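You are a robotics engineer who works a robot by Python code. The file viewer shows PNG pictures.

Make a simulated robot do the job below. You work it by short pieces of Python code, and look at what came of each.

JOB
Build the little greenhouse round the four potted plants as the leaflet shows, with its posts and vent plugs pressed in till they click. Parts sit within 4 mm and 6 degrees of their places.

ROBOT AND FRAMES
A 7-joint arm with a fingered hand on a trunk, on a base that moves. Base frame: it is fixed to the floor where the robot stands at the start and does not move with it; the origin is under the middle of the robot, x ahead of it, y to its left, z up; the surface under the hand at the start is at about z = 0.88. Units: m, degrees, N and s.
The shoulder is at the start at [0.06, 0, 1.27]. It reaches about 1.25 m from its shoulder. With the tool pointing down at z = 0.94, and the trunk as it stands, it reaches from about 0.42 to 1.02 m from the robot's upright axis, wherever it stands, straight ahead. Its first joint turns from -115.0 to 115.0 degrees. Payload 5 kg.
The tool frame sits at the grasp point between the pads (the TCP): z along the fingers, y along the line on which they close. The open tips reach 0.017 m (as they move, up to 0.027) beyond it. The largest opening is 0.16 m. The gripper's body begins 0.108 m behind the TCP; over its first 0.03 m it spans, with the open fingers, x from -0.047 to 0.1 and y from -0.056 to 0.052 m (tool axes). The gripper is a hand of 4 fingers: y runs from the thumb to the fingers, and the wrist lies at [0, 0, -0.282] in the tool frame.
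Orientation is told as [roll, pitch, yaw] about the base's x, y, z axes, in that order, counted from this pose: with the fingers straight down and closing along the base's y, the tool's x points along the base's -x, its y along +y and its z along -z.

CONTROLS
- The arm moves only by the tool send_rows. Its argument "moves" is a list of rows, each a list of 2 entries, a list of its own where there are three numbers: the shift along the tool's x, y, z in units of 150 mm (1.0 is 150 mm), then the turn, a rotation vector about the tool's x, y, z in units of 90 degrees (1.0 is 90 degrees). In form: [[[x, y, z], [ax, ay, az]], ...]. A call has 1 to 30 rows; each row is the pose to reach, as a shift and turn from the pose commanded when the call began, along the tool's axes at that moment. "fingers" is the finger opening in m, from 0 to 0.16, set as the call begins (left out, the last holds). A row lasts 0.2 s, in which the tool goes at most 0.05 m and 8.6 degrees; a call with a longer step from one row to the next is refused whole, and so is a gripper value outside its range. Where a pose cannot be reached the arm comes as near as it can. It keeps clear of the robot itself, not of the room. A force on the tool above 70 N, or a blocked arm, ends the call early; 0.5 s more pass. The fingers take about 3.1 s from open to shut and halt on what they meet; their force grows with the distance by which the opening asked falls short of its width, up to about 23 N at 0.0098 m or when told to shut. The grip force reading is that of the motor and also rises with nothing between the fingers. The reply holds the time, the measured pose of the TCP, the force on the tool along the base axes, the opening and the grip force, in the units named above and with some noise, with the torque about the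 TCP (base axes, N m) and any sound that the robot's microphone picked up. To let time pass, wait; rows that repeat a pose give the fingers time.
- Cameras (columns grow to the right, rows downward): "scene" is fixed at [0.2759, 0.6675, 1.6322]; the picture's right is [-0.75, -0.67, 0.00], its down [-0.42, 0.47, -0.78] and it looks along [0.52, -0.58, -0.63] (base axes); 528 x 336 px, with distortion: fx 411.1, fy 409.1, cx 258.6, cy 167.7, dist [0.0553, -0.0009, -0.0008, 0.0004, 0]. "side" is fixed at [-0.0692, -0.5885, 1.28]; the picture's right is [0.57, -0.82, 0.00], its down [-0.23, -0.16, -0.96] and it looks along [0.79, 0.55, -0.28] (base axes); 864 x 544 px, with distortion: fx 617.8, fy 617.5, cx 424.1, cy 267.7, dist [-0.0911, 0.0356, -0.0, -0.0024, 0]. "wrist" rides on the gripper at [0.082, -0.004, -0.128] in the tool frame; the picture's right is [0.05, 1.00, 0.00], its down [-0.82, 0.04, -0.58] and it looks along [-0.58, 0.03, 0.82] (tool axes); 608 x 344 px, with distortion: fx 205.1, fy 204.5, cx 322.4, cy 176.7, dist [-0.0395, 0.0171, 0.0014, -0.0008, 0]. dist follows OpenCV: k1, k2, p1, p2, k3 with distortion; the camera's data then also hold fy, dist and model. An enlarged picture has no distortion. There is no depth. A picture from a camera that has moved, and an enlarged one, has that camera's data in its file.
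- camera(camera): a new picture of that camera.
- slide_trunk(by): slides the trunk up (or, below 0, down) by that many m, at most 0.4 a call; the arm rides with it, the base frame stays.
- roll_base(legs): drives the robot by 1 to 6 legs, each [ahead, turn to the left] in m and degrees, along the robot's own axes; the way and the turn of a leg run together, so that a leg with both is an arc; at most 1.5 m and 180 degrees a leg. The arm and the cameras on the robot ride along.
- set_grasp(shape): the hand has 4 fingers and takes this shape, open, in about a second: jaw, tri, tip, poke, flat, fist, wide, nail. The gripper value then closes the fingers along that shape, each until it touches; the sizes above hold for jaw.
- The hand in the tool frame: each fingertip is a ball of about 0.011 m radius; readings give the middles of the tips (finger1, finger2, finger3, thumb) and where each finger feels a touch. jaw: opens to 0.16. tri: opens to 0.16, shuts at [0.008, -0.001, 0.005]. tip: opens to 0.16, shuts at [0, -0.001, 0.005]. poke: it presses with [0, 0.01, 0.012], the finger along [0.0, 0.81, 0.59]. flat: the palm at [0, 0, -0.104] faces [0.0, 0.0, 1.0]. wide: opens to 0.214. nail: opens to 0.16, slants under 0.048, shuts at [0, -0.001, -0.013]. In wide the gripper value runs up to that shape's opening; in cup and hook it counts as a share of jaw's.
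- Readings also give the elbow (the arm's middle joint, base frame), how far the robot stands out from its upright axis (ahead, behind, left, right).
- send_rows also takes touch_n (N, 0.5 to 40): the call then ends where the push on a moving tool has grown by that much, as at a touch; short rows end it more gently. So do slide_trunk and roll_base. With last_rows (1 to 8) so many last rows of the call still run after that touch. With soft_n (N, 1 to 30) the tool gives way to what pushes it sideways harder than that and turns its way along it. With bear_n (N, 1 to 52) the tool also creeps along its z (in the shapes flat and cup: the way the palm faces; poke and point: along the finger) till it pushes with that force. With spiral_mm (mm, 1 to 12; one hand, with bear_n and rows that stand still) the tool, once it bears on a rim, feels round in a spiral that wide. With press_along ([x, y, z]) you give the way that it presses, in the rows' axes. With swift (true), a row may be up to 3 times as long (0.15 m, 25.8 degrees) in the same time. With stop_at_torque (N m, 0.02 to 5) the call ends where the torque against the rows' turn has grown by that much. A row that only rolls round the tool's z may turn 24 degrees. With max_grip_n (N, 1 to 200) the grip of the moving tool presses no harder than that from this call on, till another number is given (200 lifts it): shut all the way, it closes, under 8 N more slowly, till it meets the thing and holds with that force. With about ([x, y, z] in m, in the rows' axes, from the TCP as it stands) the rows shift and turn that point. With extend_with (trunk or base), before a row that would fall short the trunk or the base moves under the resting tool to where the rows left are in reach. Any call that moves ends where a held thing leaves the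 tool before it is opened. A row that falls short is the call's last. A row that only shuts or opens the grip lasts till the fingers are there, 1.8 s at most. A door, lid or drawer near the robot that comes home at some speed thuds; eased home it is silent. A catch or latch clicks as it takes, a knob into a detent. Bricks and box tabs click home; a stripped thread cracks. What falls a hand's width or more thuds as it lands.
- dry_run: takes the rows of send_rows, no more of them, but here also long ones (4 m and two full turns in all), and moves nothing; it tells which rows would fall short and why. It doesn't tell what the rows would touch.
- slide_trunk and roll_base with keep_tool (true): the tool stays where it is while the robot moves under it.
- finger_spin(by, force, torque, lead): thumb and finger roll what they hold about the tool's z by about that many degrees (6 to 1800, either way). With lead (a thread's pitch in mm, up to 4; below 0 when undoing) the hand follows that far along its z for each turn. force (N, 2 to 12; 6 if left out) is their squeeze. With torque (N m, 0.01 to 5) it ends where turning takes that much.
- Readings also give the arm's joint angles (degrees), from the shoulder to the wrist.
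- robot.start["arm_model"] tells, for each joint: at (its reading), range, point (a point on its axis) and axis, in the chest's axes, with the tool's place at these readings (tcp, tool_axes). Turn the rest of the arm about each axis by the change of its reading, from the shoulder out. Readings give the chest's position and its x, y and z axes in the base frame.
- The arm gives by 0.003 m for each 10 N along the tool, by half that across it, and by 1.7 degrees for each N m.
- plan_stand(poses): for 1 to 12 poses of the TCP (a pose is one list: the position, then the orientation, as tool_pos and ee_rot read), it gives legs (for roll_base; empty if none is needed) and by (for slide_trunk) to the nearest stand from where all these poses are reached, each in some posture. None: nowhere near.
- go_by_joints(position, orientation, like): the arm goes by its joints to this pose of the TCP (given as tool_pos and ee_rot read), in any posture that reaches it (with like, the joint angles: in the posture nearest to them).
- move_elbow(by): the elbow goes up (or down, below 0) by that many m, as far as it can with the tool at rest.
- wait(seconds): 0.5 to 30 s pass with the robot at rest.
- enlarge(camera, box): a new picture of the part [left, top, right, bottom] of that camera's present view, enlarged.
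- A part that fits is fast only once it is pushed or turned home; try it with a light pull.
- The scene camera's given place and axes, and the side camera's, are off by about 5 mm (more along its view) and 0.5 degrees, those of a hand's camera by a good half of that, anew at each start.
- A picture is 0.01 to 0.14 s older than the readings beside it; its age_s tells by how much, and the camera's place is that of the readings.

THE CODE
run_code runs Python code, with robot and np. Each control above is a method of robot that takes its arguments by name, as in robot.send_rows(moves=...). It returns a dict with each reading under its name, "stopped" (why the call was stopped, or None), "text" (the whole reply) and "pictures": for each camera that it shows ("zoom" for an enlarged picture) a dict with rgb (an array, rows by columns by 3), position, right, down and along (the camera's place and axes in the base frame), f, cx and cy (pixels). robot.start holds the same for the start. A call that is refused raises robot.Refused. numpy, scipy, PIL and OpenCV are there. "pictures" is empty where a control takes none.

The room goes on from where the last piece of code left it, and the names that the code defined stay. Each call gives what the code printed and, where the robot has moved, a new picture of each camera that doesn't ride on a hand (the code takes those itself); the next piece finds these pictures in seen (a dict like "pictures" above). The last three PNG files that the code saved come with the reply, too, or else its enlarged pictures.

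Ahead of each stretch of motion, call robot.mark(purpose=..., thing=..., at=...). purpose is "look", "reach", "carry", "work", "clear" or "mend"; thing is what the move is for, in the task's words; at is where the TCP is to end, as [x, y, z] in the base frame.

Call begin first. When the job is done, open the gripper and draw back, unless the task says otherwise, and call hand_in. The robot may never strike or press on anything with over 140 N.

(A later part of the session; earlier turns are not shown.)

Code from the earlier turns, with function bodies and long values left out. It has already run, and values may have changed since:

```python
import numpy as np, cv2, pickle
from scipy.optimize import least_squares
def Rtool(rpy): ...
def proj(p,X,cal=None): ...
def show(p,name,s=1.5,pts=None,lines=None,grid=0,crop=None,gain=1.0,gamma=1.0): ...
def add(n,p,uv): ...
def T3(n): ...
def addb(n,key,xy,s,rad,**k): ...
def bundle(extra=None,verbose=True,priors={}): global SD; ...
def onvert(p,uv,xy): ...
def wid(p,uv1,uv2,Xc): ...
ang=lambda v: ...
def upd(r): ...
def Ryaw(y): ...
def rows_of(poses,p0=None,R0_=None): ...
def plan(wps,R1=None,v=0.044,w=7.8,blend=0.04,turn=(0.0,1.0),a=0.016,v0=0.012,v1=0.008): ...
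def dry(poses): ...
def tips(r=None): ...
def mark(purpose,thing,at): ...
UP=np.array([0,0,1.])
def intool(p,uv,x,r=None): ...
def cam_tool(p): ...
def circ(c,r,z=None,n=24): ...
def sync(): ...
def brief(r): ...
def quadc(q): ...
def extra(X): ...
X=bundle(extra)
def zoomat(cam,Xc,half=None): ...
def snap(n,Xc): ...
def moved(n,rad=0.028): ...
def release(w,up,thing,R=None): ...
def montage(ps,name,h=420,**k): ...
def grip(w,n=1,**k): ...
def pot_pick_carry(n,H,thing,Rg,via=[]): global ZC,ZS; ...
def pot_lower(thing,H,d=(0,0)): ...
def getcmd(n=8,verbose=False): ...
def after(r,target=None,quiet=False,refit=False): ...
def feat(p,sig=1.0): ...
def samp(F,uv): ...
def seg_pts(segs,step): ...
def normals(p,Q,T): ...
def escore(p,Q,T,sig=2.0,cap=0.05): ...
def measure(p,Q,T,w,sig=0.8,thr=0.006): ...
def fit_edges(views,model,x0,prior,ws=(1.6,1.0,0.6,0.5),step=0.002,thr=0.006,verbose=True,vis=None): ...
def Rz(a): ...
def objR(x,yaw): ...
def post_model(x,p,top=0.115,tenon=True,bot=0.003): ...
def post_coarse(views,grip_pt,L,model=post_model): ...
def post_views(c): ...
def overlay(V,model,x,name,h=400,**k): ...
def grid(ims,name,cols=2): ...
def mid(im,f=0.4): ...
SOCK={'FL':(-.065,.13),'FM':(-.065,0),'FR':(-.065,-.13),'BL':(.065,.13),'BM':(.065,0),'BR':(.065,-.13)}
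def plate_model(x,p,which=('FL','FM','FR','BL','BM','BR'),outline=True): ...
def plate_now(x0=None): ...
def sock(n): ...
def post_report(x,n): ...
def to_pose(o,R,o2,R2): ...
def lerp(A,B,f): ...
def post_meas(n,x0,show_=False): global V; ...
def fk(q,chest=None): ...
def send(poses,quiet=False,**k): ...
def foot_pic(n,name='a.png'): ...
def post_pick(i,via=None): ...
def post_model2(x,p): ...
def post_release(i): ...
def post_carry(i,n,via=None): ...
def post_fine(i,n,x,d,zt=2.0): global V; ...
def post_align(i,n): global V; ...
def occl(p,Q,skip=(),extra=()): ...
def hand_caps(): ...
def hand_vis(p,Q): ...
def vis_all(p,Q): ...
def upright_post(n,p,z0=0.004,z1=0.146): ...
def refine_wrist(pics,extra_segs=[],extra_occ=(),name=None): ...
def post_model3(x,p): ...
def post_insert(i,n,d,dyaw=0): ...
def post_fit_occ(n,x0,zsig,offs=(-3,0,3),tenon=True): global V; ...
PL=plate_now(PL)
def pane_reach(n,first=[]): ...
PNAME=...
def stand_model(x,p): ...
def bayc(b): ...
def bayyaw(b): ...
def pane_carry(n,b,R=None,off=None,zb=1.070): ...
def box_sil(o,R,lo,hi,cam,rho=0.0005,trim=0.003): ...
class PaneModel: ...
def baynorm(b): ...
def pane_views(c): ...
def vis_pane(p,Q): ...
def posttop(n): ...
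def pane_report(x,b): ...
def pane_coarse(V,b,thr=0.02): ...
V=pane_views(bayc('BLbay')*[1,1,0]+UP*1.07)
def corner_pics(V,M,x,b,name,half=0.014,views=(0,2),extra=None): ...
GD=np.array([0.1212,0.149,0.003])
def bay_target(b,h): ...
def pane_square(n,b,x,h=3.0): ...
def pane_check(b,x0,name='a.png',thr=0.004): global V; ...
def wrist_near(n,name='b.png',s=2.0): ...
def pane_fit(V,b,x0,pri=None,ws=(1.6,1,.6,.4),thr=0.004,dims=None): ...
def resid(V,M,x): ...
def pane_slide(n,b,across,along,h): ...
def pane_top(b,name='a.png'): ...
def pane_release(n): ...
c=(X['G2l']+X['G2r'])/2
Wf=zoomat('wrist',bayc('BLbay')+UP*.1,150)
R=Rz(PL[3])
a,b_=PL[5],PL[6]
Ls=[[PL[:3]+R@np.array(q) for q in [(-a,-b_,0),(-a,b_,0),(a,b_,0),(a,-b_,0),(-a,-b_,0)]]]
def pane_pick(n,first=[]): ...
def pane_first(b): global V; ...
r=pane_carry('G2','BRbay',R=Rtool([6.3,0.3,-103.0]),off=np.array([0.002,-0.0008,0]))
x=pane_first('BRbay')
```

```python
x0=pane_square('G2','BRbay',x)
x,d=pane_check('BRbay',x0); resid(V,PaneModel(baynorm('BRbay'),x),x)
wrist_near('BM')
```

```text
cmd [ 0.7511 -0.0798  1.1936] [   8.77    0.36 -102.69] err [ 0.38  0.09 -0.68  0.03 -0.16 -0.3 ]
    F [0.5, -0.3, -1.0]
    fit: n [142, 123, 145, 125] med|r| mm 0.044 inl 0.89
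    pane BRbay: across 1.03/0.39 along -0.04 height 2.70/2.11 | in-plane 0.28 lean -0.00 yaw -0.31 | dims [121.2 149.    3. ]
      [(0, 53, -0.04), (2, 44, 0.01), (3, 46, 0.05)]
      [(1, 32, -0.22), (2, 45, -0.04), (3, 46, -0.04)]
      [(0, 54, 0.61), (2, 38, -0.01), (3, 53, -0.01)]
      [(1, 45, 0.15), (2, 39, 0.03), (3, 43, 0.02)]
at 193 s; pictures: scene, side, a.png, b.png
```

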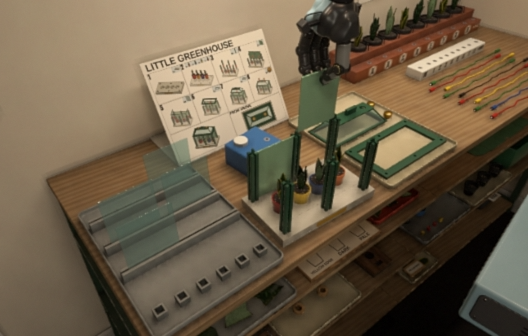

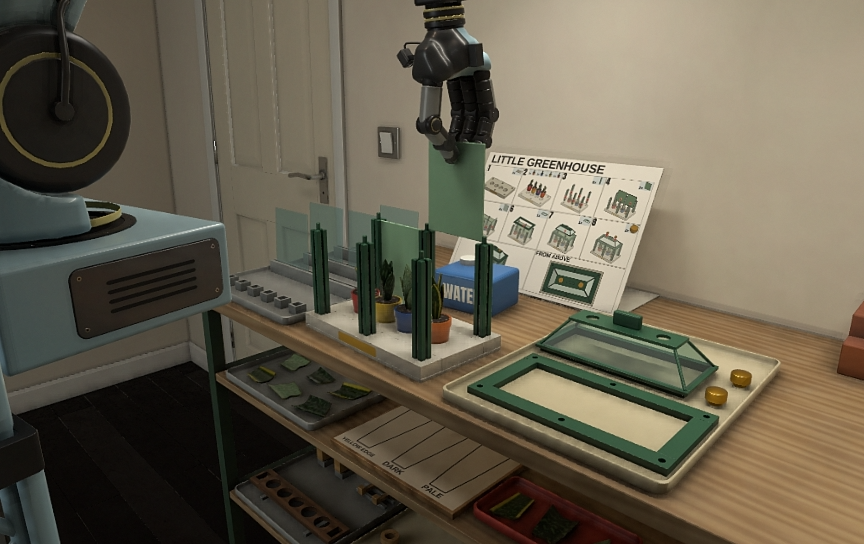

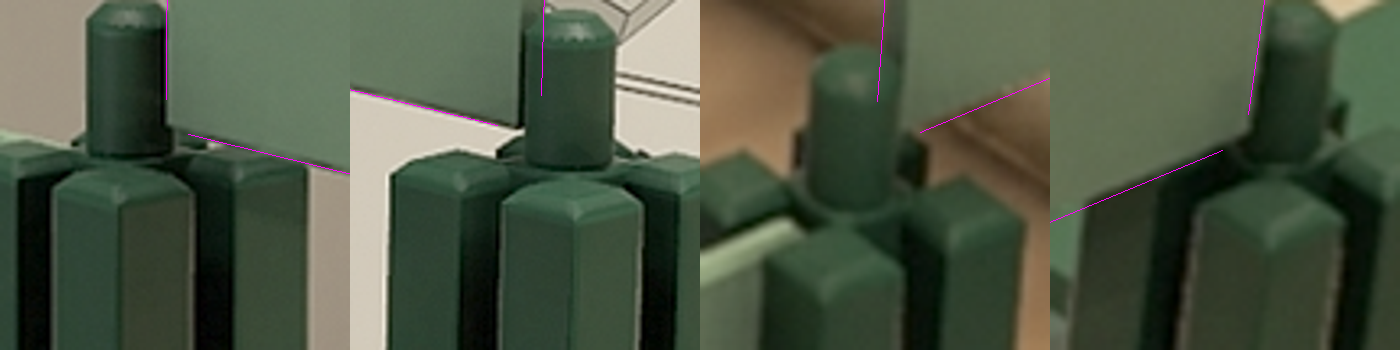

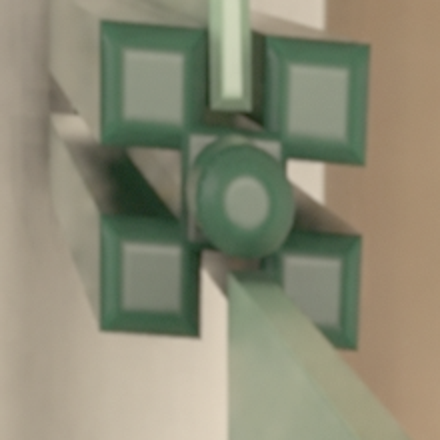

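```python
ok=pane_slide('G2','BRbay',0.95,-0.25,2.4); pane_top('BRbay','b.png')
if ok:
    pane_release('G2')
    ROLL=7.3
    pane_pick('C2')
    r=pane_carry('C2','FRbay',R=Rtool([7.3,0.3,-102.8]),off=np.array([0.0015,-0.0015,0]))
    x=pane_first('FRbay')
```

```text
201.0 | [0.7497, -0.079, 1.0419] | [8.9, 0.4, -103.0] | [-0.4, -0.1, 3.5] | [0.0, 0.04, -0.03] | 0.0007 | 23.0 | stop: None
    fingertips: [[0.0296, 0.0055, 0.006], [0.0003, 0.0066, 0.0055], [-0.0302, 0.0066, 0.0059], [0.0, -0.014, 0.0025]]
    touch: [[0.0301, -0.0003, 0.0048], [0.0003, -0.0014, 0.0049], [-0.0292, -0.001, 0.0047], [-0.0006, -0.0042, 0.0049]]
    cmd [ 0.7502 -0.0794  1.0404] [   8.77    0.36 -102.69] err [ 0.27  0.35  1.26  0.04 -0.15 -0.31]
    went down 151.9 of 152.4
203.4 | [0.7498, -0.0797, 1.0987] | [9.0, 0.4, -103.0] | [-0.4, 0.1, 0.6] | [-0.01, 0.03, 0.01] | 0.0287 | 0.0 | stop: None
    fingertips: [[0.0296, 0.0247, 0.0054], [-0.0006, 0.024, 0.0056], [-0.0297, 0.0237, 0.0065], [-0.0004, -0.027, 0.0043]]
    cmd [ 0.7502 -0.0794  1.0984] [   8.77    0.36 -102.69] err [ 0.07 -0.72 -0.3  -0.03 -0.26 -0.3 ]
12
    cmd [0.9008 0.2304 1.0225] [   7.3    0.  -100.2] err [ 0.65  0.63 -0.43  0.01  0.2  -0.17]
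208.4 | [0.9006, 0.229, 1.0216] | [7.2, -0.1, -100.1] | [-1.5, -0.2, -0.4] | [-0.01, 0.0, 0.06] | 0.0 | 22.8 | stop: None
    mean force: [-0.25, -0.09, 0.08]
    fingertips: [[0.0304, 0.0074, 0.0053], [0.0009, 0.0075, 0.0059], [-0.0306, 0.0068, 0.0068], [-0.0007, -0.0134, 0.0023]]
    touch: [[0.0304, -0.0009, 0.0034], [0.0002, -0.0012, 0.0044], [-0.0299, -0.0007, 0.0047], [0.0007, -0.0034, 0.0041]]
    cmd [0.9008 0.2304 1.0225] [   7.3    0.  -100.2] err [ 0.64 -0.76 -1.3  -0.07  0.12  0.05]
19
212.7 | [0.6233, -0.0502, 1.2088] | [7.6, 0.1, -102.7] | [-0.2, 0.4, -0.2] | [0.03, -0.06, -0.01] | 0.0007 | 23.4 | stop: None
    fingertips: [[0.0295, 0.0074, 0.0055], [0.0009, 0.0075, 0.0059], [-0.0302, 0.0071, 0.006], [-0.0001, -0.013, 0.0023]]
    touch: [[0.03, 0.0005, 0.0034], [-0.0002, -0.0012, 0.0045], [-0.0299, -0.0019, 0.0049], [0.0005, -0.0041, 0.0055]]
    cmd [ 0.6245 -0.0506  1.207 ] [   7.3    0.3 -102.8] err [-0.73 -0.27  0.83 -0.28 -0.22  0.09]
    pane FRbay: across -0.78/-2.14 along 0.47 height 17.76/16.30 | in-plane 0.70 lean 0.69 yaw -0.65 | dims [121.2 149.    3. ]
    fit: n [143, 116, 131, 113] med|r| mm 0.09 inl 0.84
    pane FRbay: across -1.12/-2.96 along 0.73 height 17.98/16.14 | in-plane 0.88 lean 0.86 yaw -0.88 | dims [121.2 149.    3. ]
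      [(0, 58, -0.02), (2, 40, 0.02), (3, 47, 0.0)]
      [(1, 36, -0.19), (2, 40, 0.03), (3, 44, -0.1)]
      [(0, 56, 0.12), (2, 35, -0.51), (3, 54, 0.06)]
      [(1, 53, 0.17), (2, 33, -0.94), (3, 40, -0.01)]
at 213 s; pictures: scene, side, b.png, c.png, a.png
```

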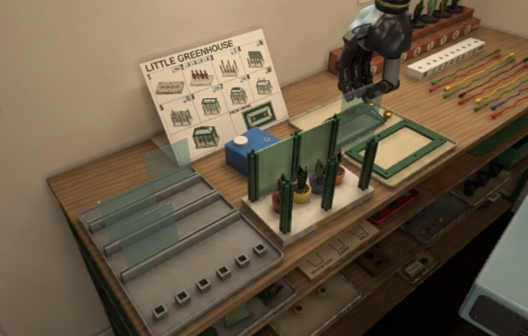

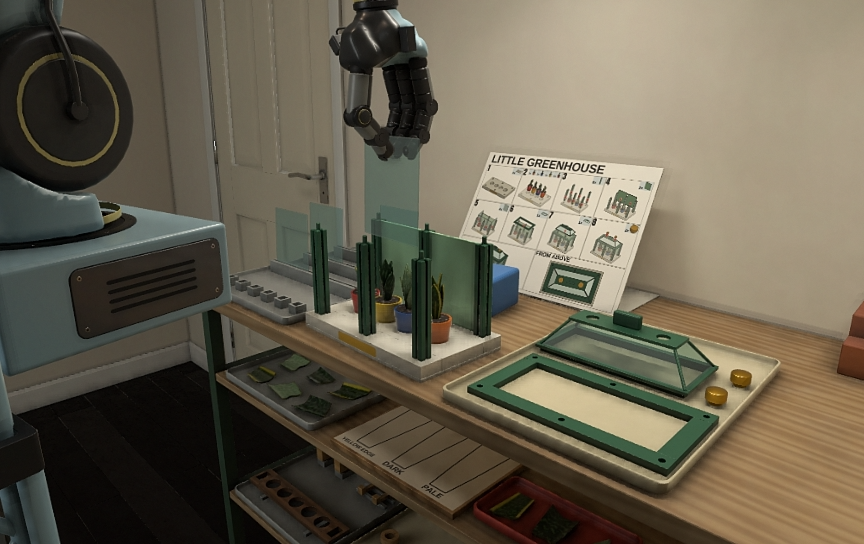

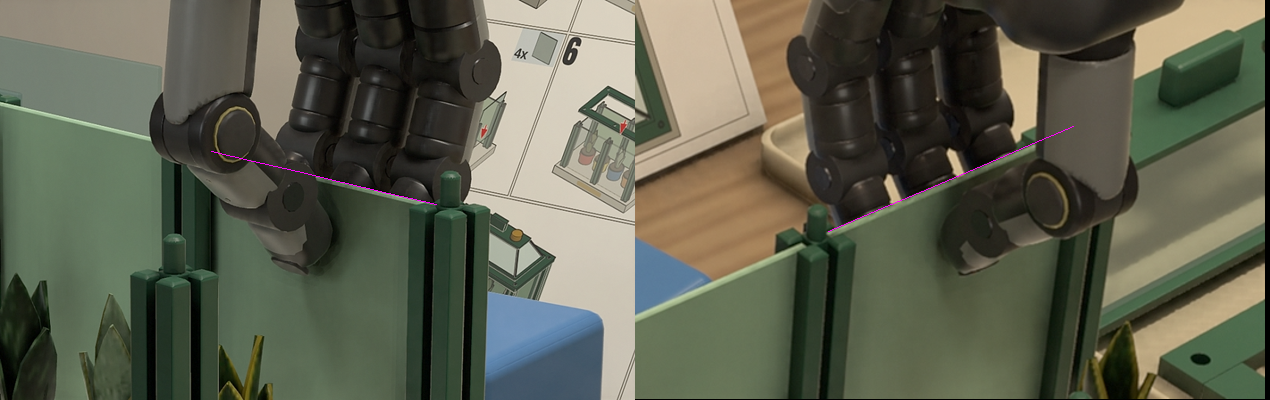

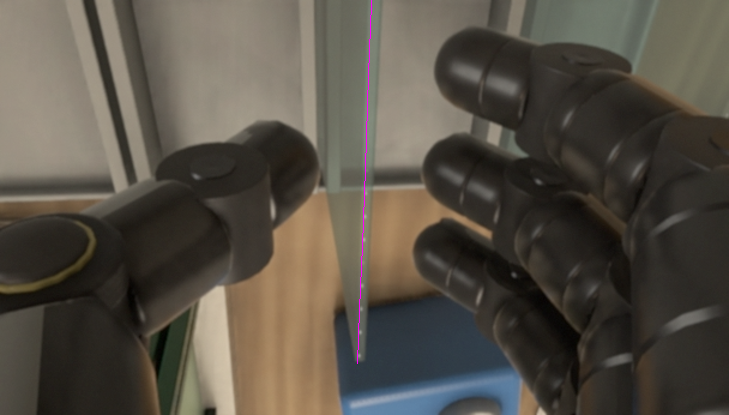

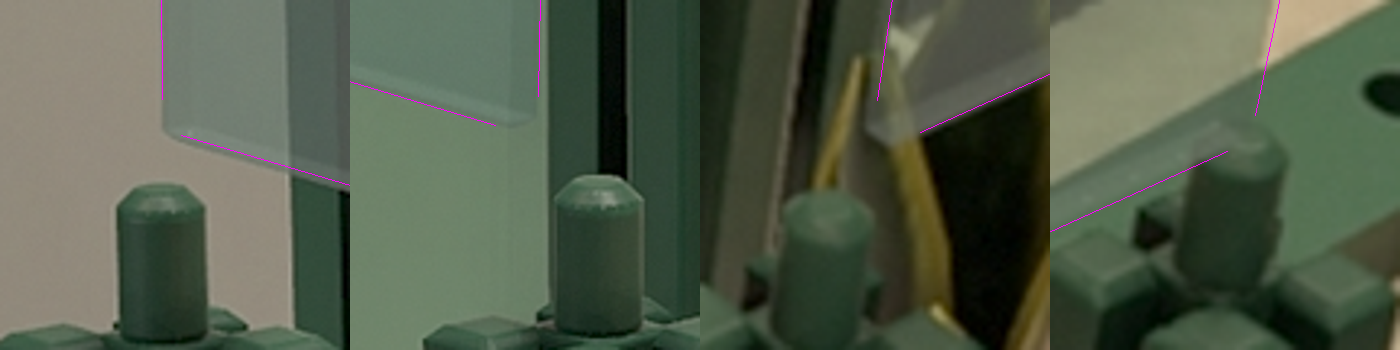

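```python
def inward(p,x,b,Q,T):
    uv,n,t,ok=normals(p,Q,T); c=proj(p,x[:3]+objR(x,baynorm(b))@UP*x[7]/2)[0]; sg=np.sign(((c-uv)*n).sum(1)); return uv,n*sg[:,None],t,ok
def lin(p):
    if 'L' not in p: p['L']=cv2.GaussianBlur(p['rgb'].astype(np.float32)/255,(0,0),0.6)
    return p['L']
TINT={}
def learn_tint(V,M,x,b):
    for cam in ('side','scene'):
        I_,O_=[],[]
        for p in V:
            if p['cam']!=cam: continue
            Q,T,I=seg_pts(M(x,p),0.001); uv,n,t,ok=inward(p,x,b,Q,T); ok&=vis_pane(p,Q); ppm=p['f']/np.linalg.norm(x[:3]-p['position'])/1000
            I_.append(samp(lin(p),uv+n*ppm*1.2)[ok]); O_.append(samp(lin(p),uv-n*ppm*1.2)[ok])
        I_,O_=np.vstack(I_),np.vstack(O_)
        s=least_squares(lambda v:(I_-v[0]*O_-v[1:]).ravel(),[.6,.1,.15,.15],loss='cauchy',f_scale=0.015); TINT[cam]=s.x; print('    tint',cam,s.x,np.median(np.abs(s.fun)).round(3))
def tint_score(p,uv,n,gap):
    a=samp(lin(p),uv+n*gap); o=samp(lin(p),uv-n*gap); v=TINT[p['cam']]; e=v[0]*o+v[1:]-o
    L=np.linalg.norm(e,axis=-1); pr=((a-o)*e).sum(-1)/(L*L+0.02**2)
    rs=np.linalg.norm(a-o-pr[...,None]*e,axis=-1)
    return np.clip(pr,-0.5,1.15)*np.exp(-(np.maximum(pr-1.6,0))**2)/(1+(rs/0.04)**2)
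def clear_fit(V,b,x,rng_mm=1.5,it=2,verbose=True):
    for k in range(it):
        M=PaneModel(baynorm(b),x); ob=[]
        for p in V:
            segs=M(x,p); Q,T,I=seg_pts(segs,0.0006); uv,n,t,ok=inward(p,x,b,Q,T); ok&=vis_pane(p,Q); ppm=p['f']/np.linalg.norm(x[:3]-p['position'])/1000
            s=np.arange(-rng_mm,rng_mm+.01,0.05); sc=tint_score(p,uv[:,None]+s[None,:,None]*ppm*n[:,None],n[:,None],0.42*ppm+0.4)
            for j in range(len(segs)):
                idx=np.nonzero(I==j)[0]
                for ch in np.array_split(idx,5):
                    c=ch[ok[ch]]
                    if len(c)<14: continue
                    pr=sc[c].mean(0); i=pr.argmax()
                    if pr[i]<0.25 or i in (0,len(s)-1): continue
                    w=np.clip(pr-0.7*pr[i],0,None)*(np.abs(s-s[i])<0.7); off=(w*s).sum()/w.sum(); m=c[len(c)//2]
                    ob.append((p,j,(m-idx[0]+.5)/len(idx),uv[m]+n[m]*off*ppm,n[m],ppm,pr[i]))
        def res(y):
            xx=np.r_[y,GD]; S={}; r=[]
            for p,j,t,m,n,ppm,w in ob:
                if id(p) not in S: S[id(p)]=M(xx,p)
                A,B=S[id(p)][j]; r.append((proj(p,A+t*(B-A))[0]-m)@n/ppm*w/0.15)
            return np.r_[r,(y-x[:6])/np.array([.005]*3+[3,3,3])]
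        s=least_squares(res,x[:6],x_scale=[.001]*3+[.5]*3,loss='soft_l1'); x=np.r_[s.x,GD]
    if verbose:
        by={}
        for o,r in zip(ob,s.fun): by.setdefault((o[0]['cam'],o[1]),[]).append(r*0.15/o[6])
        print('    resid',{k:(len(v),round(float(np.median(v)),2)) for k,v in by.items()})
    d=pane_report(x,b); return x,d,PaneModel(baynorm(b),x)
M=PaneModel(baynorm('FRbay'),x); learn_tint(V,M,x,'FRbay')
x,d,M=clear_fit(V,'FRbay',x); corner_pics(V,M,x,'FRbay','a.png'); wrist_near('FM')
```

```text
tint side [0.2562 0.227  0.2782 0.2445] 0.007
    tint scene [0.2832 0.2451 0.2723 0.2257] 0.048
    resid {('side', 0): (5, -0.54), ('side', 2): (6, -0.09), ('side', 3): (6, -0.13), ('side', 1): (3, -0.42), ('scene', 0): (5, -0.04), ('scene', 2): (4, -0.59), ('scene', 3): (5, -0.63), ('scene', 1): (5, 0.15)}
    pane FRbay: across -0.78/-2.54 along 0.71 height 17.60/16.32 | in-plane 0.62 lean 0.81 yaw -0.84 | dims [121.2 149.    3. ]
at 213 s; pictures: a.png, b.png
```

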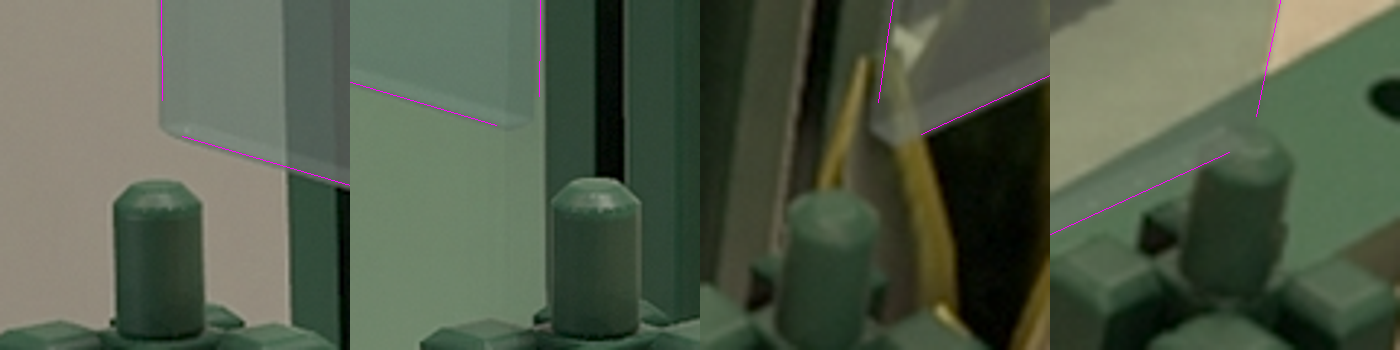

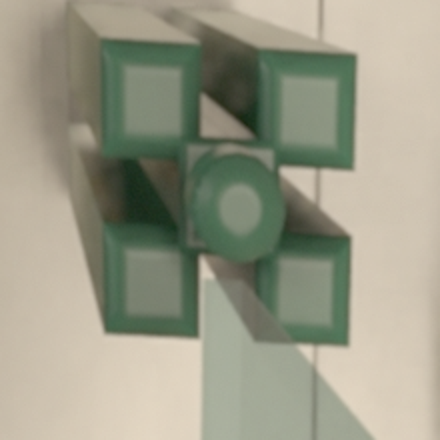

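```python
x[:3]+=Rz(baynorm('FRbay'))@[-0.00025,0,0]
x0=pane_square('C2','FRbay',x)
x,d=pane_check('FRbay',x0); resid(V,PaneModel(baynorm('FRbay'),x),x)
x2,d2,M=clear_fit(V,'FRbay',x)
wrist_near('FM')
```

```text
cmd [ 0.6247 -0.0498  1.1931] [   8.12   -0.32 -101.97] err [ 0.68  0.8  -0.15  0.    0.05 -0.08]
    F [-0.3, 0.0, -0.9]
    fit: n [132, 115, 130, 126] med|r| mm 0.083 inl 0.88
    pane FRbay: across -0.48/-0.91 along 0.59 height 2.18/2.17 | in-plane 0.01 lean 0.70 yaw -0.21 | dims [121.2 149.    3. ]
      [(0, 50, 0.11), (2, 38, -0.09), (3, 43, 0.06)]
      [(1, 33, -0.08), (2, 39, -0.06), (3, 43, 0.04)]
      [(0, 50, 0.42), (2, 35, 0.32), (3, 52, -0.0)]
      [(1, 54, -0.03), (2, 32, 0.27), (3, 39, -0.12)]
    resid {('side', 0): (5, -0.07), ('side', 2): (6, -0.05), ('side', 3): (6, -0.11), ('side', 1): (3, -0.54), ('scene', 0): (5, -0.07), ('scene', 2): (4, -0.12), ('scene', 3): (7, -0.49), ('scene', 1): (5, 0.17)}
    pane FRbay: across -0.42/-0.75 along 0.23 height 2.89/2.43 | in-plane 0.22 lean 0.26 yaw -0.17 | dims [121.2 149.    3. ]
at 214 s; pictures: scene, side, a.png, b.png
```

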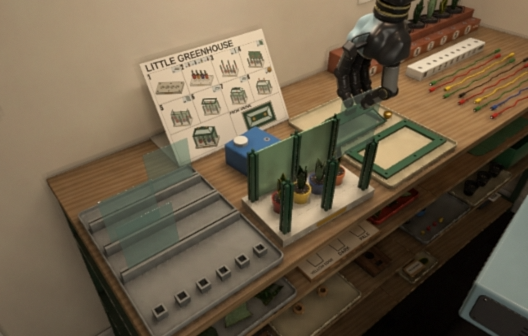

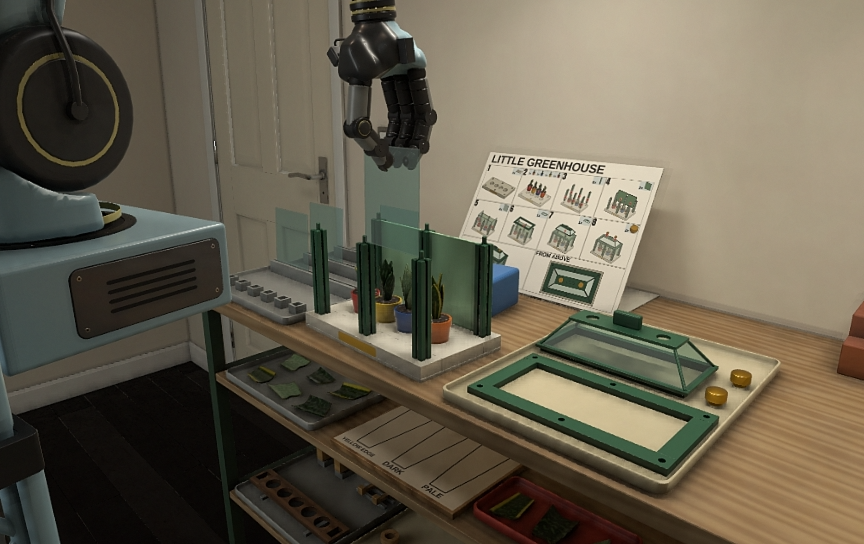

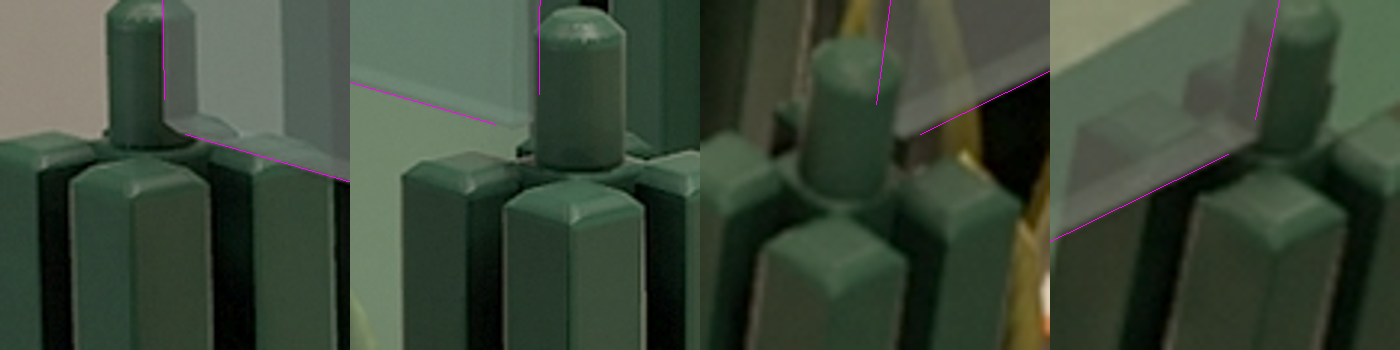

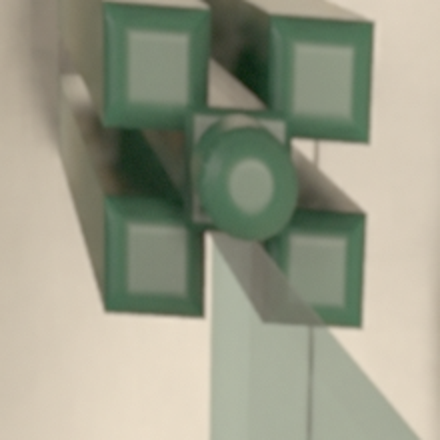

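```python
ok=pane_slide('C2','FRbay',-0.6,0.45,2.5); pane_top('FRbay','b.png')
if ok:
    pane_release('C2')
    ROLL=7.8
    pane_pick('C1')
    r=pane_carry('C1','FLbay',R=Rtool([7.8,0.2,-102.6]),off=np.array([0.0015,-0.0012,0]))
    x=pane_first('FLbay'); x2,d2,M=clear_fit(V,'FLbay',x); wrist_near('FL','c.png')
```

```text
221.6 | [0.6247, -0.0493, 1.0408] | [8.2, -0.3, -101.9] | [-1.9, 0.4, 2.6] | [-0.01, -0.02, 0.05] | 0.0004 | 23.1 | stop: None
    fingertips: [[0.0295, 0.0074, 0.0055], [0.0009, 0.0075, 0.0059], [-0.0302, 0.0071, 0.006], [-0.0001, -0.013, 0.0023]]
    touch: [[0.0301, -0.0002, 0.0036], [-0.0003, -0.0002, 0.0046], [-0.0299, -0.0006, 0.0053], [-0.0004, -0.004, 0.0052]]
    cmd [ 0.6251 -0.0504  1.0398] [   8.12   -0.32 -101.97] err [ 0.01  0.96  1.    0.03 -0.04  0.08]
    went down 152.3 of 152.5
224.5 | [0.6253, -0.0501, 1.0985] | [8.2, -0.3, -102.0] | [-0.4, -0.6, 0.0] | [0.0, 0.0, -0.02] | 0.0274 | 0.0 | stop: None
    fingertips: [[0.0296, 0.0238, 0.0059], [0.0003, 0.0251, 0.0066], [-0.0307, 0.0244, 0.0053], [-0.0001, -0.0277, 0.0043]]
    cmd [ 0.6251 -0.0504  1.0978] [   8.12   -0.32 -101.97] err [ 0.41  0.89  0.35 -0.   -0.03 -0.06]
16
    cmd [0.8369 0.3881 1.0225] [   7.8    0.  -100.2] err [ 2.02  0.11 -1.73 -0.06 -0.33 -0.05]
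230.0 | [0.8366, 0.3891, 1.0204] | [8.0, 0.0, -100.2] | [-2.9, -0.1, 0.4] | [0.01, 0.01, -0.01] | 0.0024 | 22.8 | stop: None
    mean force: [-0.96, 0.18, 0.02]
    fingertips: [[0.0304, 0.0083, 0.0045], [-0.0003, 0.0078, 0.0051], [-0.0292, 0.0086, 0.0048], [0.0, -0.014, 0.0045]]
    touch: [[0.0299, -0.0012, 0.004], [0.0001, -0.0007, 0.003], [-0.0301, -0.0001, 0.0032], [-0.0001, -0.0042, 0.0061]]
    cmd [0.8369 0.3881 1.0225] [   7.8    0.  -100.2] err [ 0.46  0.52 -2.2  -0.05 -0.2  -0.  ]
18
234.1 | [0.6525, 0.0769, 1.2056] | [7.9, 0.1, -102.8] | [-0.2, -0.2, -0.4] | [0.0, 0.01, 0.01] | 0.0015 | 22.6 | stop: None
    fingertips: [[0.0304, 0.0083, 0.0045], [-0.0003, 0.0078, 0.0051], [-0.0292, 0.0086, 0.0048], [-0.0005, -0.0134, 0.003]]
    touch: [[0.0297, 0.0002, 0.004], [0.0003, 0.0002, 0.0034], [-0.03, -0.0002, 0.0042], [0.0001, -0.0034, 0.0051]]
    cmd [0.653  0.0765 1.207 ] [   7.8    0.2 -102.6] err [ 0.62  0.4  -0.89 -0.13 -0.06 -0.25]
    pane FLbay: across 2.75/3.96 along 0.17 height 15.30/15.44 | in-plane -0.06 lean -0.36 yaw 0.57 | dims [121.2 149.    3. ]
    fit: n [152, 126, 143, 114] med|r| mm 0.062 inl 0.95
    pane FLbay: across 2.30/3.19 along 0.03 height 15.97/15.75 | in-plane 0.10 lean -0.18 yaw 0.41 | dims [121.2 149.    3. ]
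      [(0, 58, -0.13), (2, 44, -0.05), (3, 50, -0.03)]
      [(1, 36, 0.09), (2, 42, 0.03), (3, 48, 0.05)]
      [(0, 58, 0.19), (2, 31, 0.78), (3, 55, -0.03)]
      [(1, 48, -0.09), (2, 32, 0.74), (3, 38, 0.02)]
    resid {('side', 0): (5, -0.01), ('side', 2): (6, 0.15), ('side', 3): (8, 0.01), ('side', 1): (3, -0.06), ('scene', 0): (4, -0.22), ('scene', 2): (5, 0.07), ('scene', 1): (4, -0.08), ('scene', 3): (1, 0.31)}
    pane FLbay: across 2.48/2.90 along -0.33 height 16.04/15.77 | in-plane 0.13 lean -0.30 yaw 0.19 | dims [121.2 149.    3. ]
at 234 s; pictures: scene, side, b.png, a.png, c.png
```

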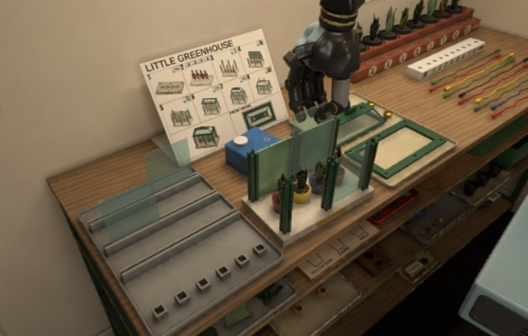

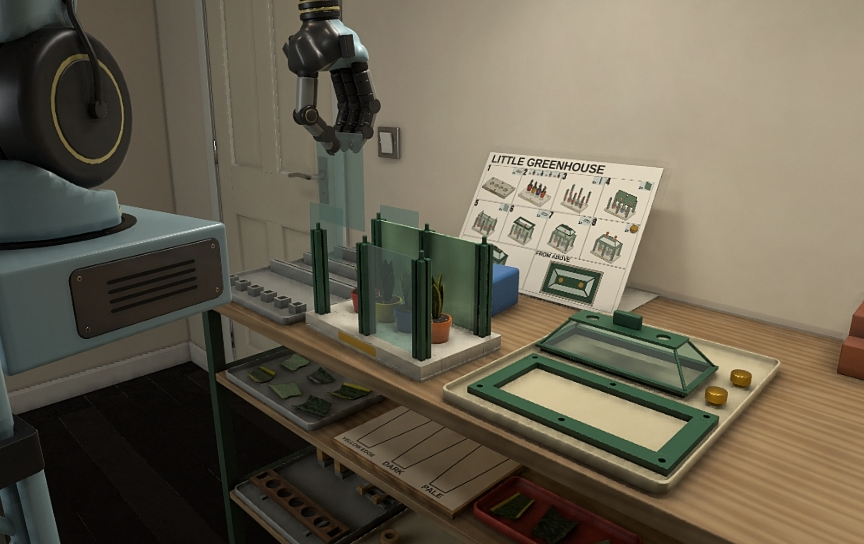

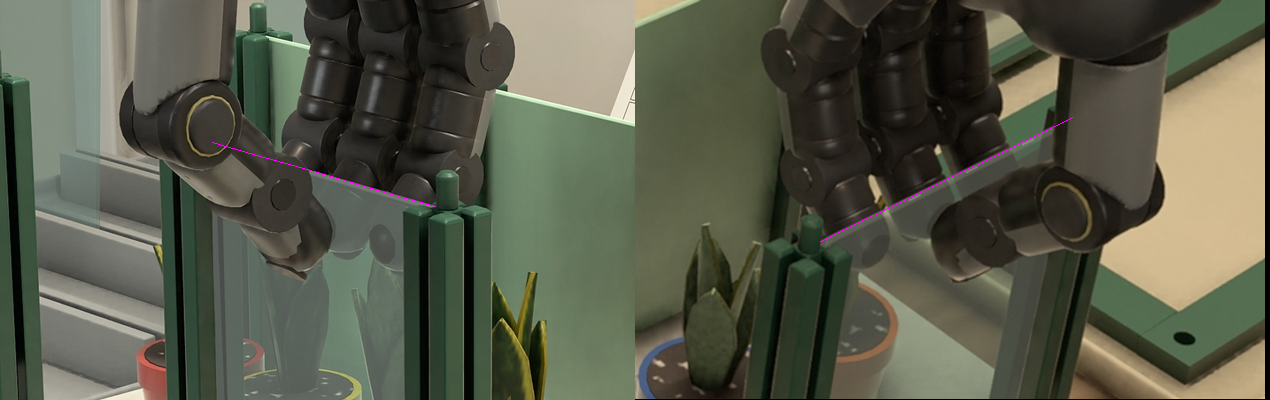

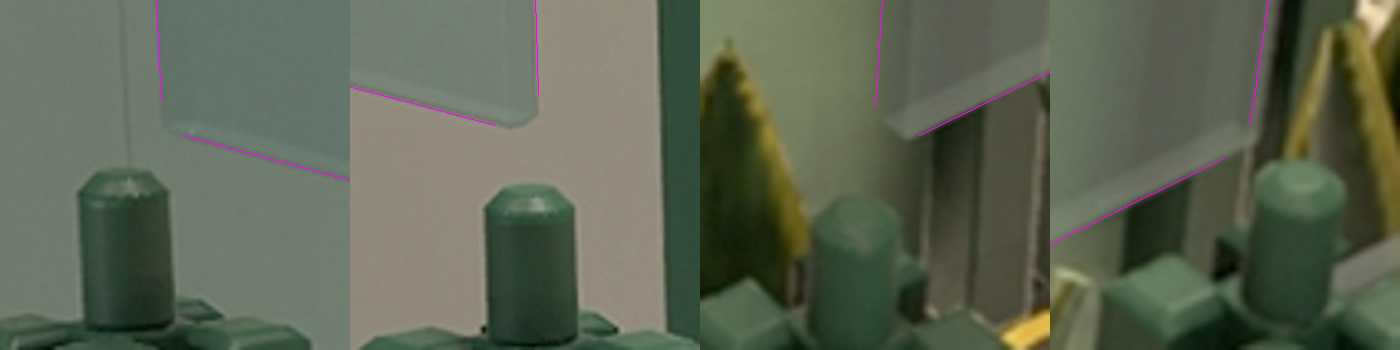

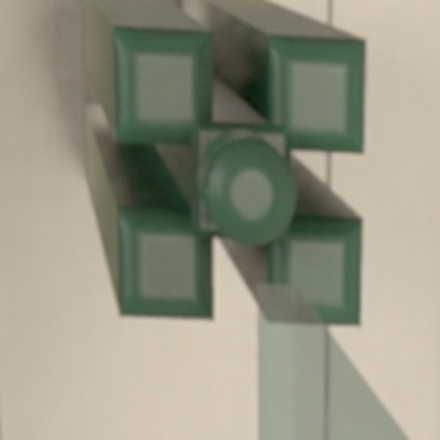

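```python
xm=(x+x2)/2; xm[3:5]=0
x0=pane_square('C1','FLbay',xm)
x,d=pane_check('FLbay',x0); x2,d2,M=clear_fit(V,'FLbay',x)
wrist_near('FL')
```

```text
cmd [0.6504 0.0773 1.1941] [   7.8     0.2  -102.91] err [-0.16  0.37 -0.34 -0.19  0.02  0.02]
    F [-0.6, -1.2, -1.1]
    fit: n [144, 124, 139, 100] med|r| mm 0.077 inl 0.92
    pane FLbay: across -0.46/0.83 along 1.24 height 3.07/3.48 | in-plane -0.20 lean 0.19 yaw 0.60 | dims [121.2 149.    3. ]
    resid {('side', 0): (5, -0.24), ('side', 2): (6, -0.3), ('side', 3): (8, -0.0), ('side', 1): (3, 0.4), ('scene', 0): (5, 0.18), ('scene', 2): (6, -0.38), ('scene', 1): (4, -0.6)}
    pane FLbay: across -0.15/0.93 along 1.18 height 3.18/2.97 | in-plane 0.10 lean -0.26 yaw 0.50 | dims [121.2 149.    3. ]
at 236 s; pictures: scene, side, a.png, b.png
```

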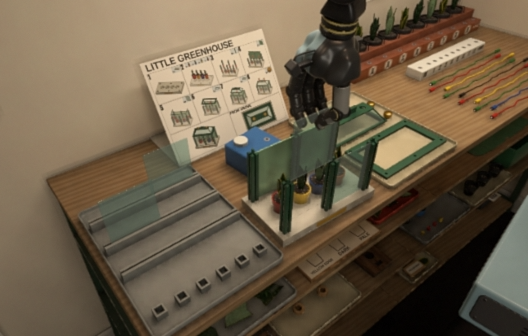

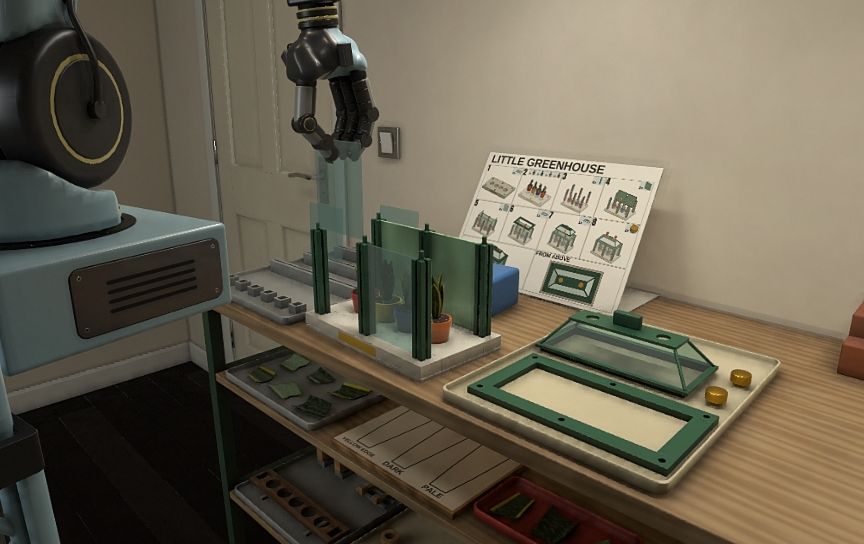

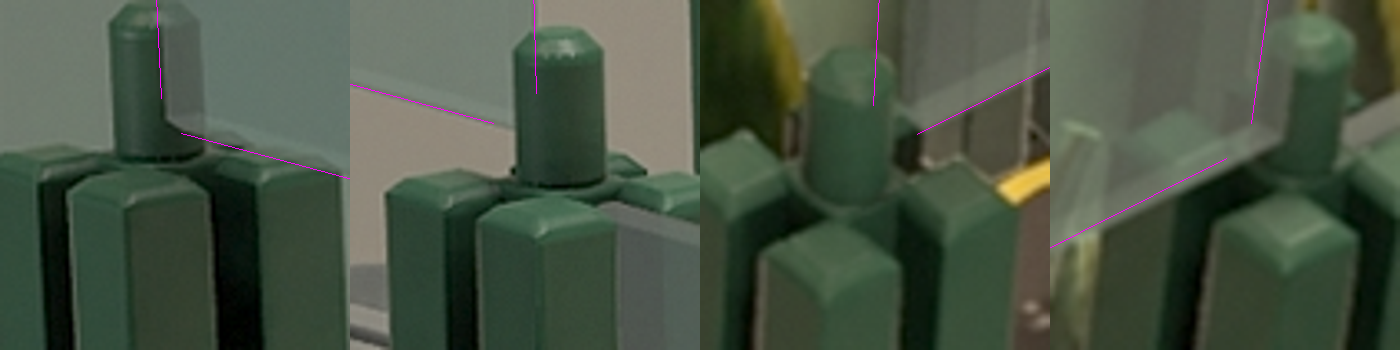

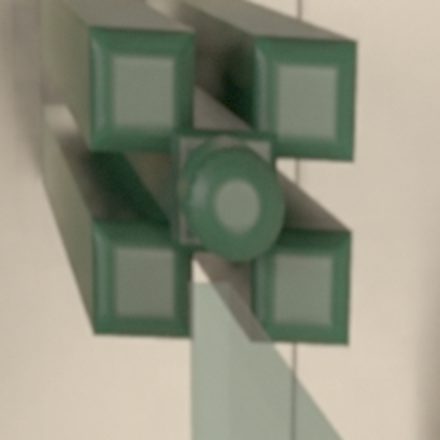

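```python
ok=pane_slide('C1','FLbay',-0.55,-0.7,3.1); pane_top('FLbay','a.png'); print(ok)
for R_ in (Rtool([7.5,0,-12.7]),Rtool([7.5,0,167.3])):
    for b in ('Lbay','Rbay'):
        dry([(bayc(b)*[1,1,0]+UP*1.21,R_)])
```

```text
243.3 | [0.6507, 0.0781, 1.0405] | [7.9, 0.1, -102.8] | [1.3, 0.6, 1.9] | [0.03, 0.05, -0.07] | 0.0019 | 23.7 | stop: None
    fingertips: [[0.0304, 0.0074, 0.0049], [-0.0003, 0.0078, 0.0051], [-0.0292, 0.0086, 0.0048], [-0.0005, -0.0134, 0.003]]
    touch: [[0.0296, 0.0004, 0.0044], [-0.0004, -0.0001, 0.0035], [-0.0297, -0.0004, 0.0036], [-0.0005, -0.0023, 0.0047]]
    cmd [0.6511 0.0779 1.0402] [   7.8     0.2  -102.91] err [-0.14 -0.17 -0.05 -0.14 -0.03  0.07]
    went down 153.9 of 153.1
True
1 every row is in reach
fingertips at the last pose, as now bent (base frame): [[0.702, 0.141, 1.206], [0.731, 0.135, 1.206], [0.76, 0.129, 1.206], [0.726, 0.115, 1.205]]
1 every row is in reach
fingertips at the last pose, as now bent (base frame): [[0.644, -0.113, 1.206], [0.674, -0.118, 1.206], [0.703, -0.125, 1.206], [0.669, -0.139, 1.205]]
1 every row is in reach
fingertips at the last pose, as now bent (base frame): [[0.757, 0.113, 1.206], [0.727, 0.119, 1.206], [0.698, 0.125, 1.206], [0.732, 0.139, 1.205]]
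1 every row is in reach
fingertips at the last pose, as now bent (base frame): [[0.7, -0.141, 1.206], [0.67, -0.135, 1.206], [0.641, -0.128, 1.206], [0.675, -0.114, 1.205]]
at 243 s; pictures: scene, side, a.png
```

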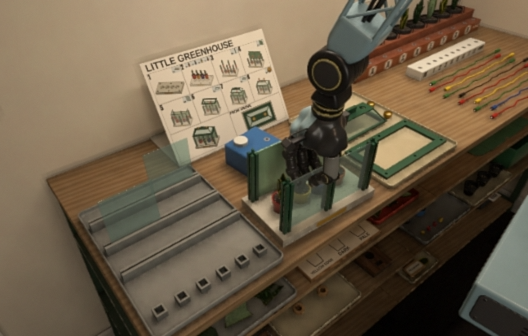

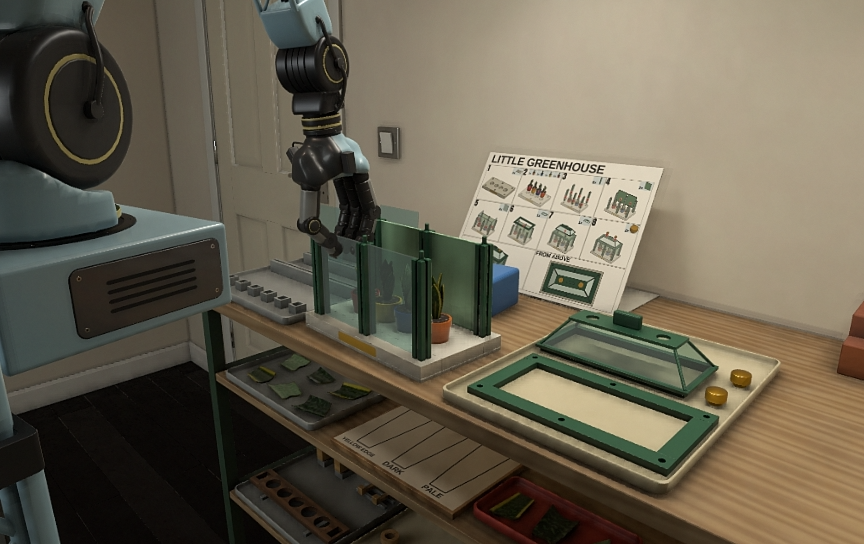

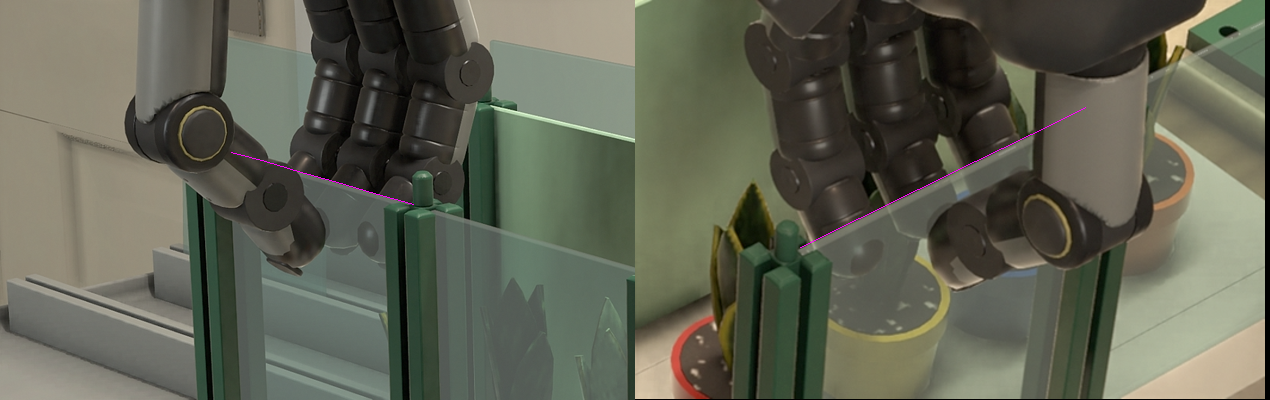

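```python
def views_fixed(b):
    c=bayc(b)*[1,1,0]+UP*1.065; return pane_views(c)
BG={}
BG['Rbay']=views_fixed('Rbay')
pane_release('C1')
pane_pick('C4')
bg2=views_fixed('Rbay'); BG['Rbay'][2:]=bg2[2:]
RE=Rtool([7.8,0.1,-12.7])
r=pane_carry('C4','Rbay',R=RE,off=RE@[0,0.0015,0])
def alpha_views(b):
    Vn=views_fixed(b); out=[]
    for p,q in zip(Vn,BG[b]):
        I=cv2.GaussianBlur(p['rgb'].astype(np.float32)/255,(0,0),0.7); B_=cv2.GaussianBlur(q['rgb'].astype(np.float32)/255,(0,0),0.7)
        g=np.median((I/(B_+1e-3)).reshape(-1,3)[(np.abs(I/(B_+1e-3)-1)<0.2).all(2).ravel()],0)
        for k in range(3):
            m=(np.abs(I-B_*g)<0.02).all(2); g=(I*B_)[m].sum(0)/(B_*B_)[m].sum(0)
        B_=B_*g; v=TINT[p['cam']]; c=v[1:]/(1-v[0]); e=c-B_
        a=((I-B_)*e).sum(2)/((e*e).sum(2)+0.02**2)
        z={k:v_ for k,v_ in p.items() if isinstance(k,str) and k!='L'}; z['rgb']=np.repeat((np.clip(a/0.55,0,1)*200+20).astype(np.uint8)[...,None],3,2); out.append(z)
    return Vn,out
V,VA=alpha_views('Rbay')
x=pane_coarse(VA,'Rbay',thr=0.1); pane_report(x,'Rbay')
x,d,M=pane_fit(VA,'Rbay',x,ws=(1.2,.8,.5),thr=0.03); resid(VA,M,x)
grid(overlay([VA[0],VA[2]],M,x,'',h=400),'b.png'); corner_pics(V,M,x,'Rbay','a.png'); wrist_near('FR','c.png')
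```

```text
245.6 | [0.6518, 0.0773, 1.0981] | [7.9, 0.1, -102.8] | [0.1, -0.8, 0.5] | [-0.03, 0.03, 0.0] | 0.0284 | 0.1 | stop: None
    fingertips: [[0.0296, 0.025, 0.0057], [0.0002, 0.0238, 0.0062], [-0.0299, 0.0242, 0.0058], [0.0004, -0.0275, 0.0038]]
    cmd [0.6511 0.0779 1.0982] [   7.8     0.2  -102.91] err [ 0.37 -0.29 -0.06 -0.16 -0.07  0.03]
13
    cmd [0.9902 0.2146 1.0225] [   7.8    0.  -100.2] err [ 0.47  0.68 -0.38 -0.01 -0.15  0.13]
250.5 | [0.9896, 0.2153, 1.0214] | [7.7, 0.1, -100.1] | [-3.1, -0.4, 0.0] | [0.01, 0.0, -0.01] | 0.0036 | 22.9 | stop: None
    mean force: [-0.59, 0.07, 0.02]
    fingertips: [[0.0306, 0.0069, 0.0054], [0.0006, 0.0072, 0.0052], [-0.03, 0.0063, 0.0051], [-0.0005, -0.0143, 0.0031]]
    touch: [[0.0299, -0.0013, 0.005], [-0.0002, -0.001, 0.0041], [-0.0298, -0.0013, 0.0027], [-0.0003, -0.0041, 0.0051]]
    cmd [0.9902 0.2146 1.0225] [   7.8    0.  -100.2] err [-0.16  1.09 -1.55  0.06  0.03  0.14]
24
255.8 | [0.6722, -0.1257, 1.2058] | [8.0, 0.4, -12.9] | [0.0, 0.6, -1.4] | [0.02, -0.04, -0.01] | 0.0028 | 23.2 | stop: None
    fingertips: [[0.0297, 0.0078, 0.006], [0.0006, 0.0072, 0.0052], [-0.03, 0.0063, 0.0051], [-0.0001, -0.013, 0.0032]]
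    touch: [[0.029, -0.001, 0.0041], [-0.0001, -0.0016, 0.005], [-0.0296, -0.0009, 0.0023], [-0.0001, -0.0044, 0.0046]]
    cmd [ 0.6725 -0.1253  1.207 ] [  7.8   0.1 -12.7] err [ 0.75 -0.12 -0.93  0.28  0.2  -0.19]
    pane Rbay: across 0.55/-2.05 along -0.17 height 17.36/15.72 | in-plane 0.79 lean 0.63 yaw -1.17 | dims [121.2 149.    3. ]
    fit: n [114, 87, 142, 108] med|r| mm 0.113 inl 0.87
    pane Rbay: across -0.53/-1.73 along -0.22 height 16.01/15.17 | in-plane 0.40 lean 0.69 yaw -0.51 | dims [121.2 149.    3. ]
      [(0, 37, -0.03), (2, 39, 0.07), (3, 44, -0.14)]
      [(2, 45, 0.12), (3, 44, -0.07)]
      [(1, 58, -0.07), (2, 57, 0.13), (3, 30, -0.2)]
      [(0, 16, 0.18), (2, 40, 0.08), (3, 53, -0.33)]
at 256 s; pictures: scene, side, b.png, a.png, c.png
```

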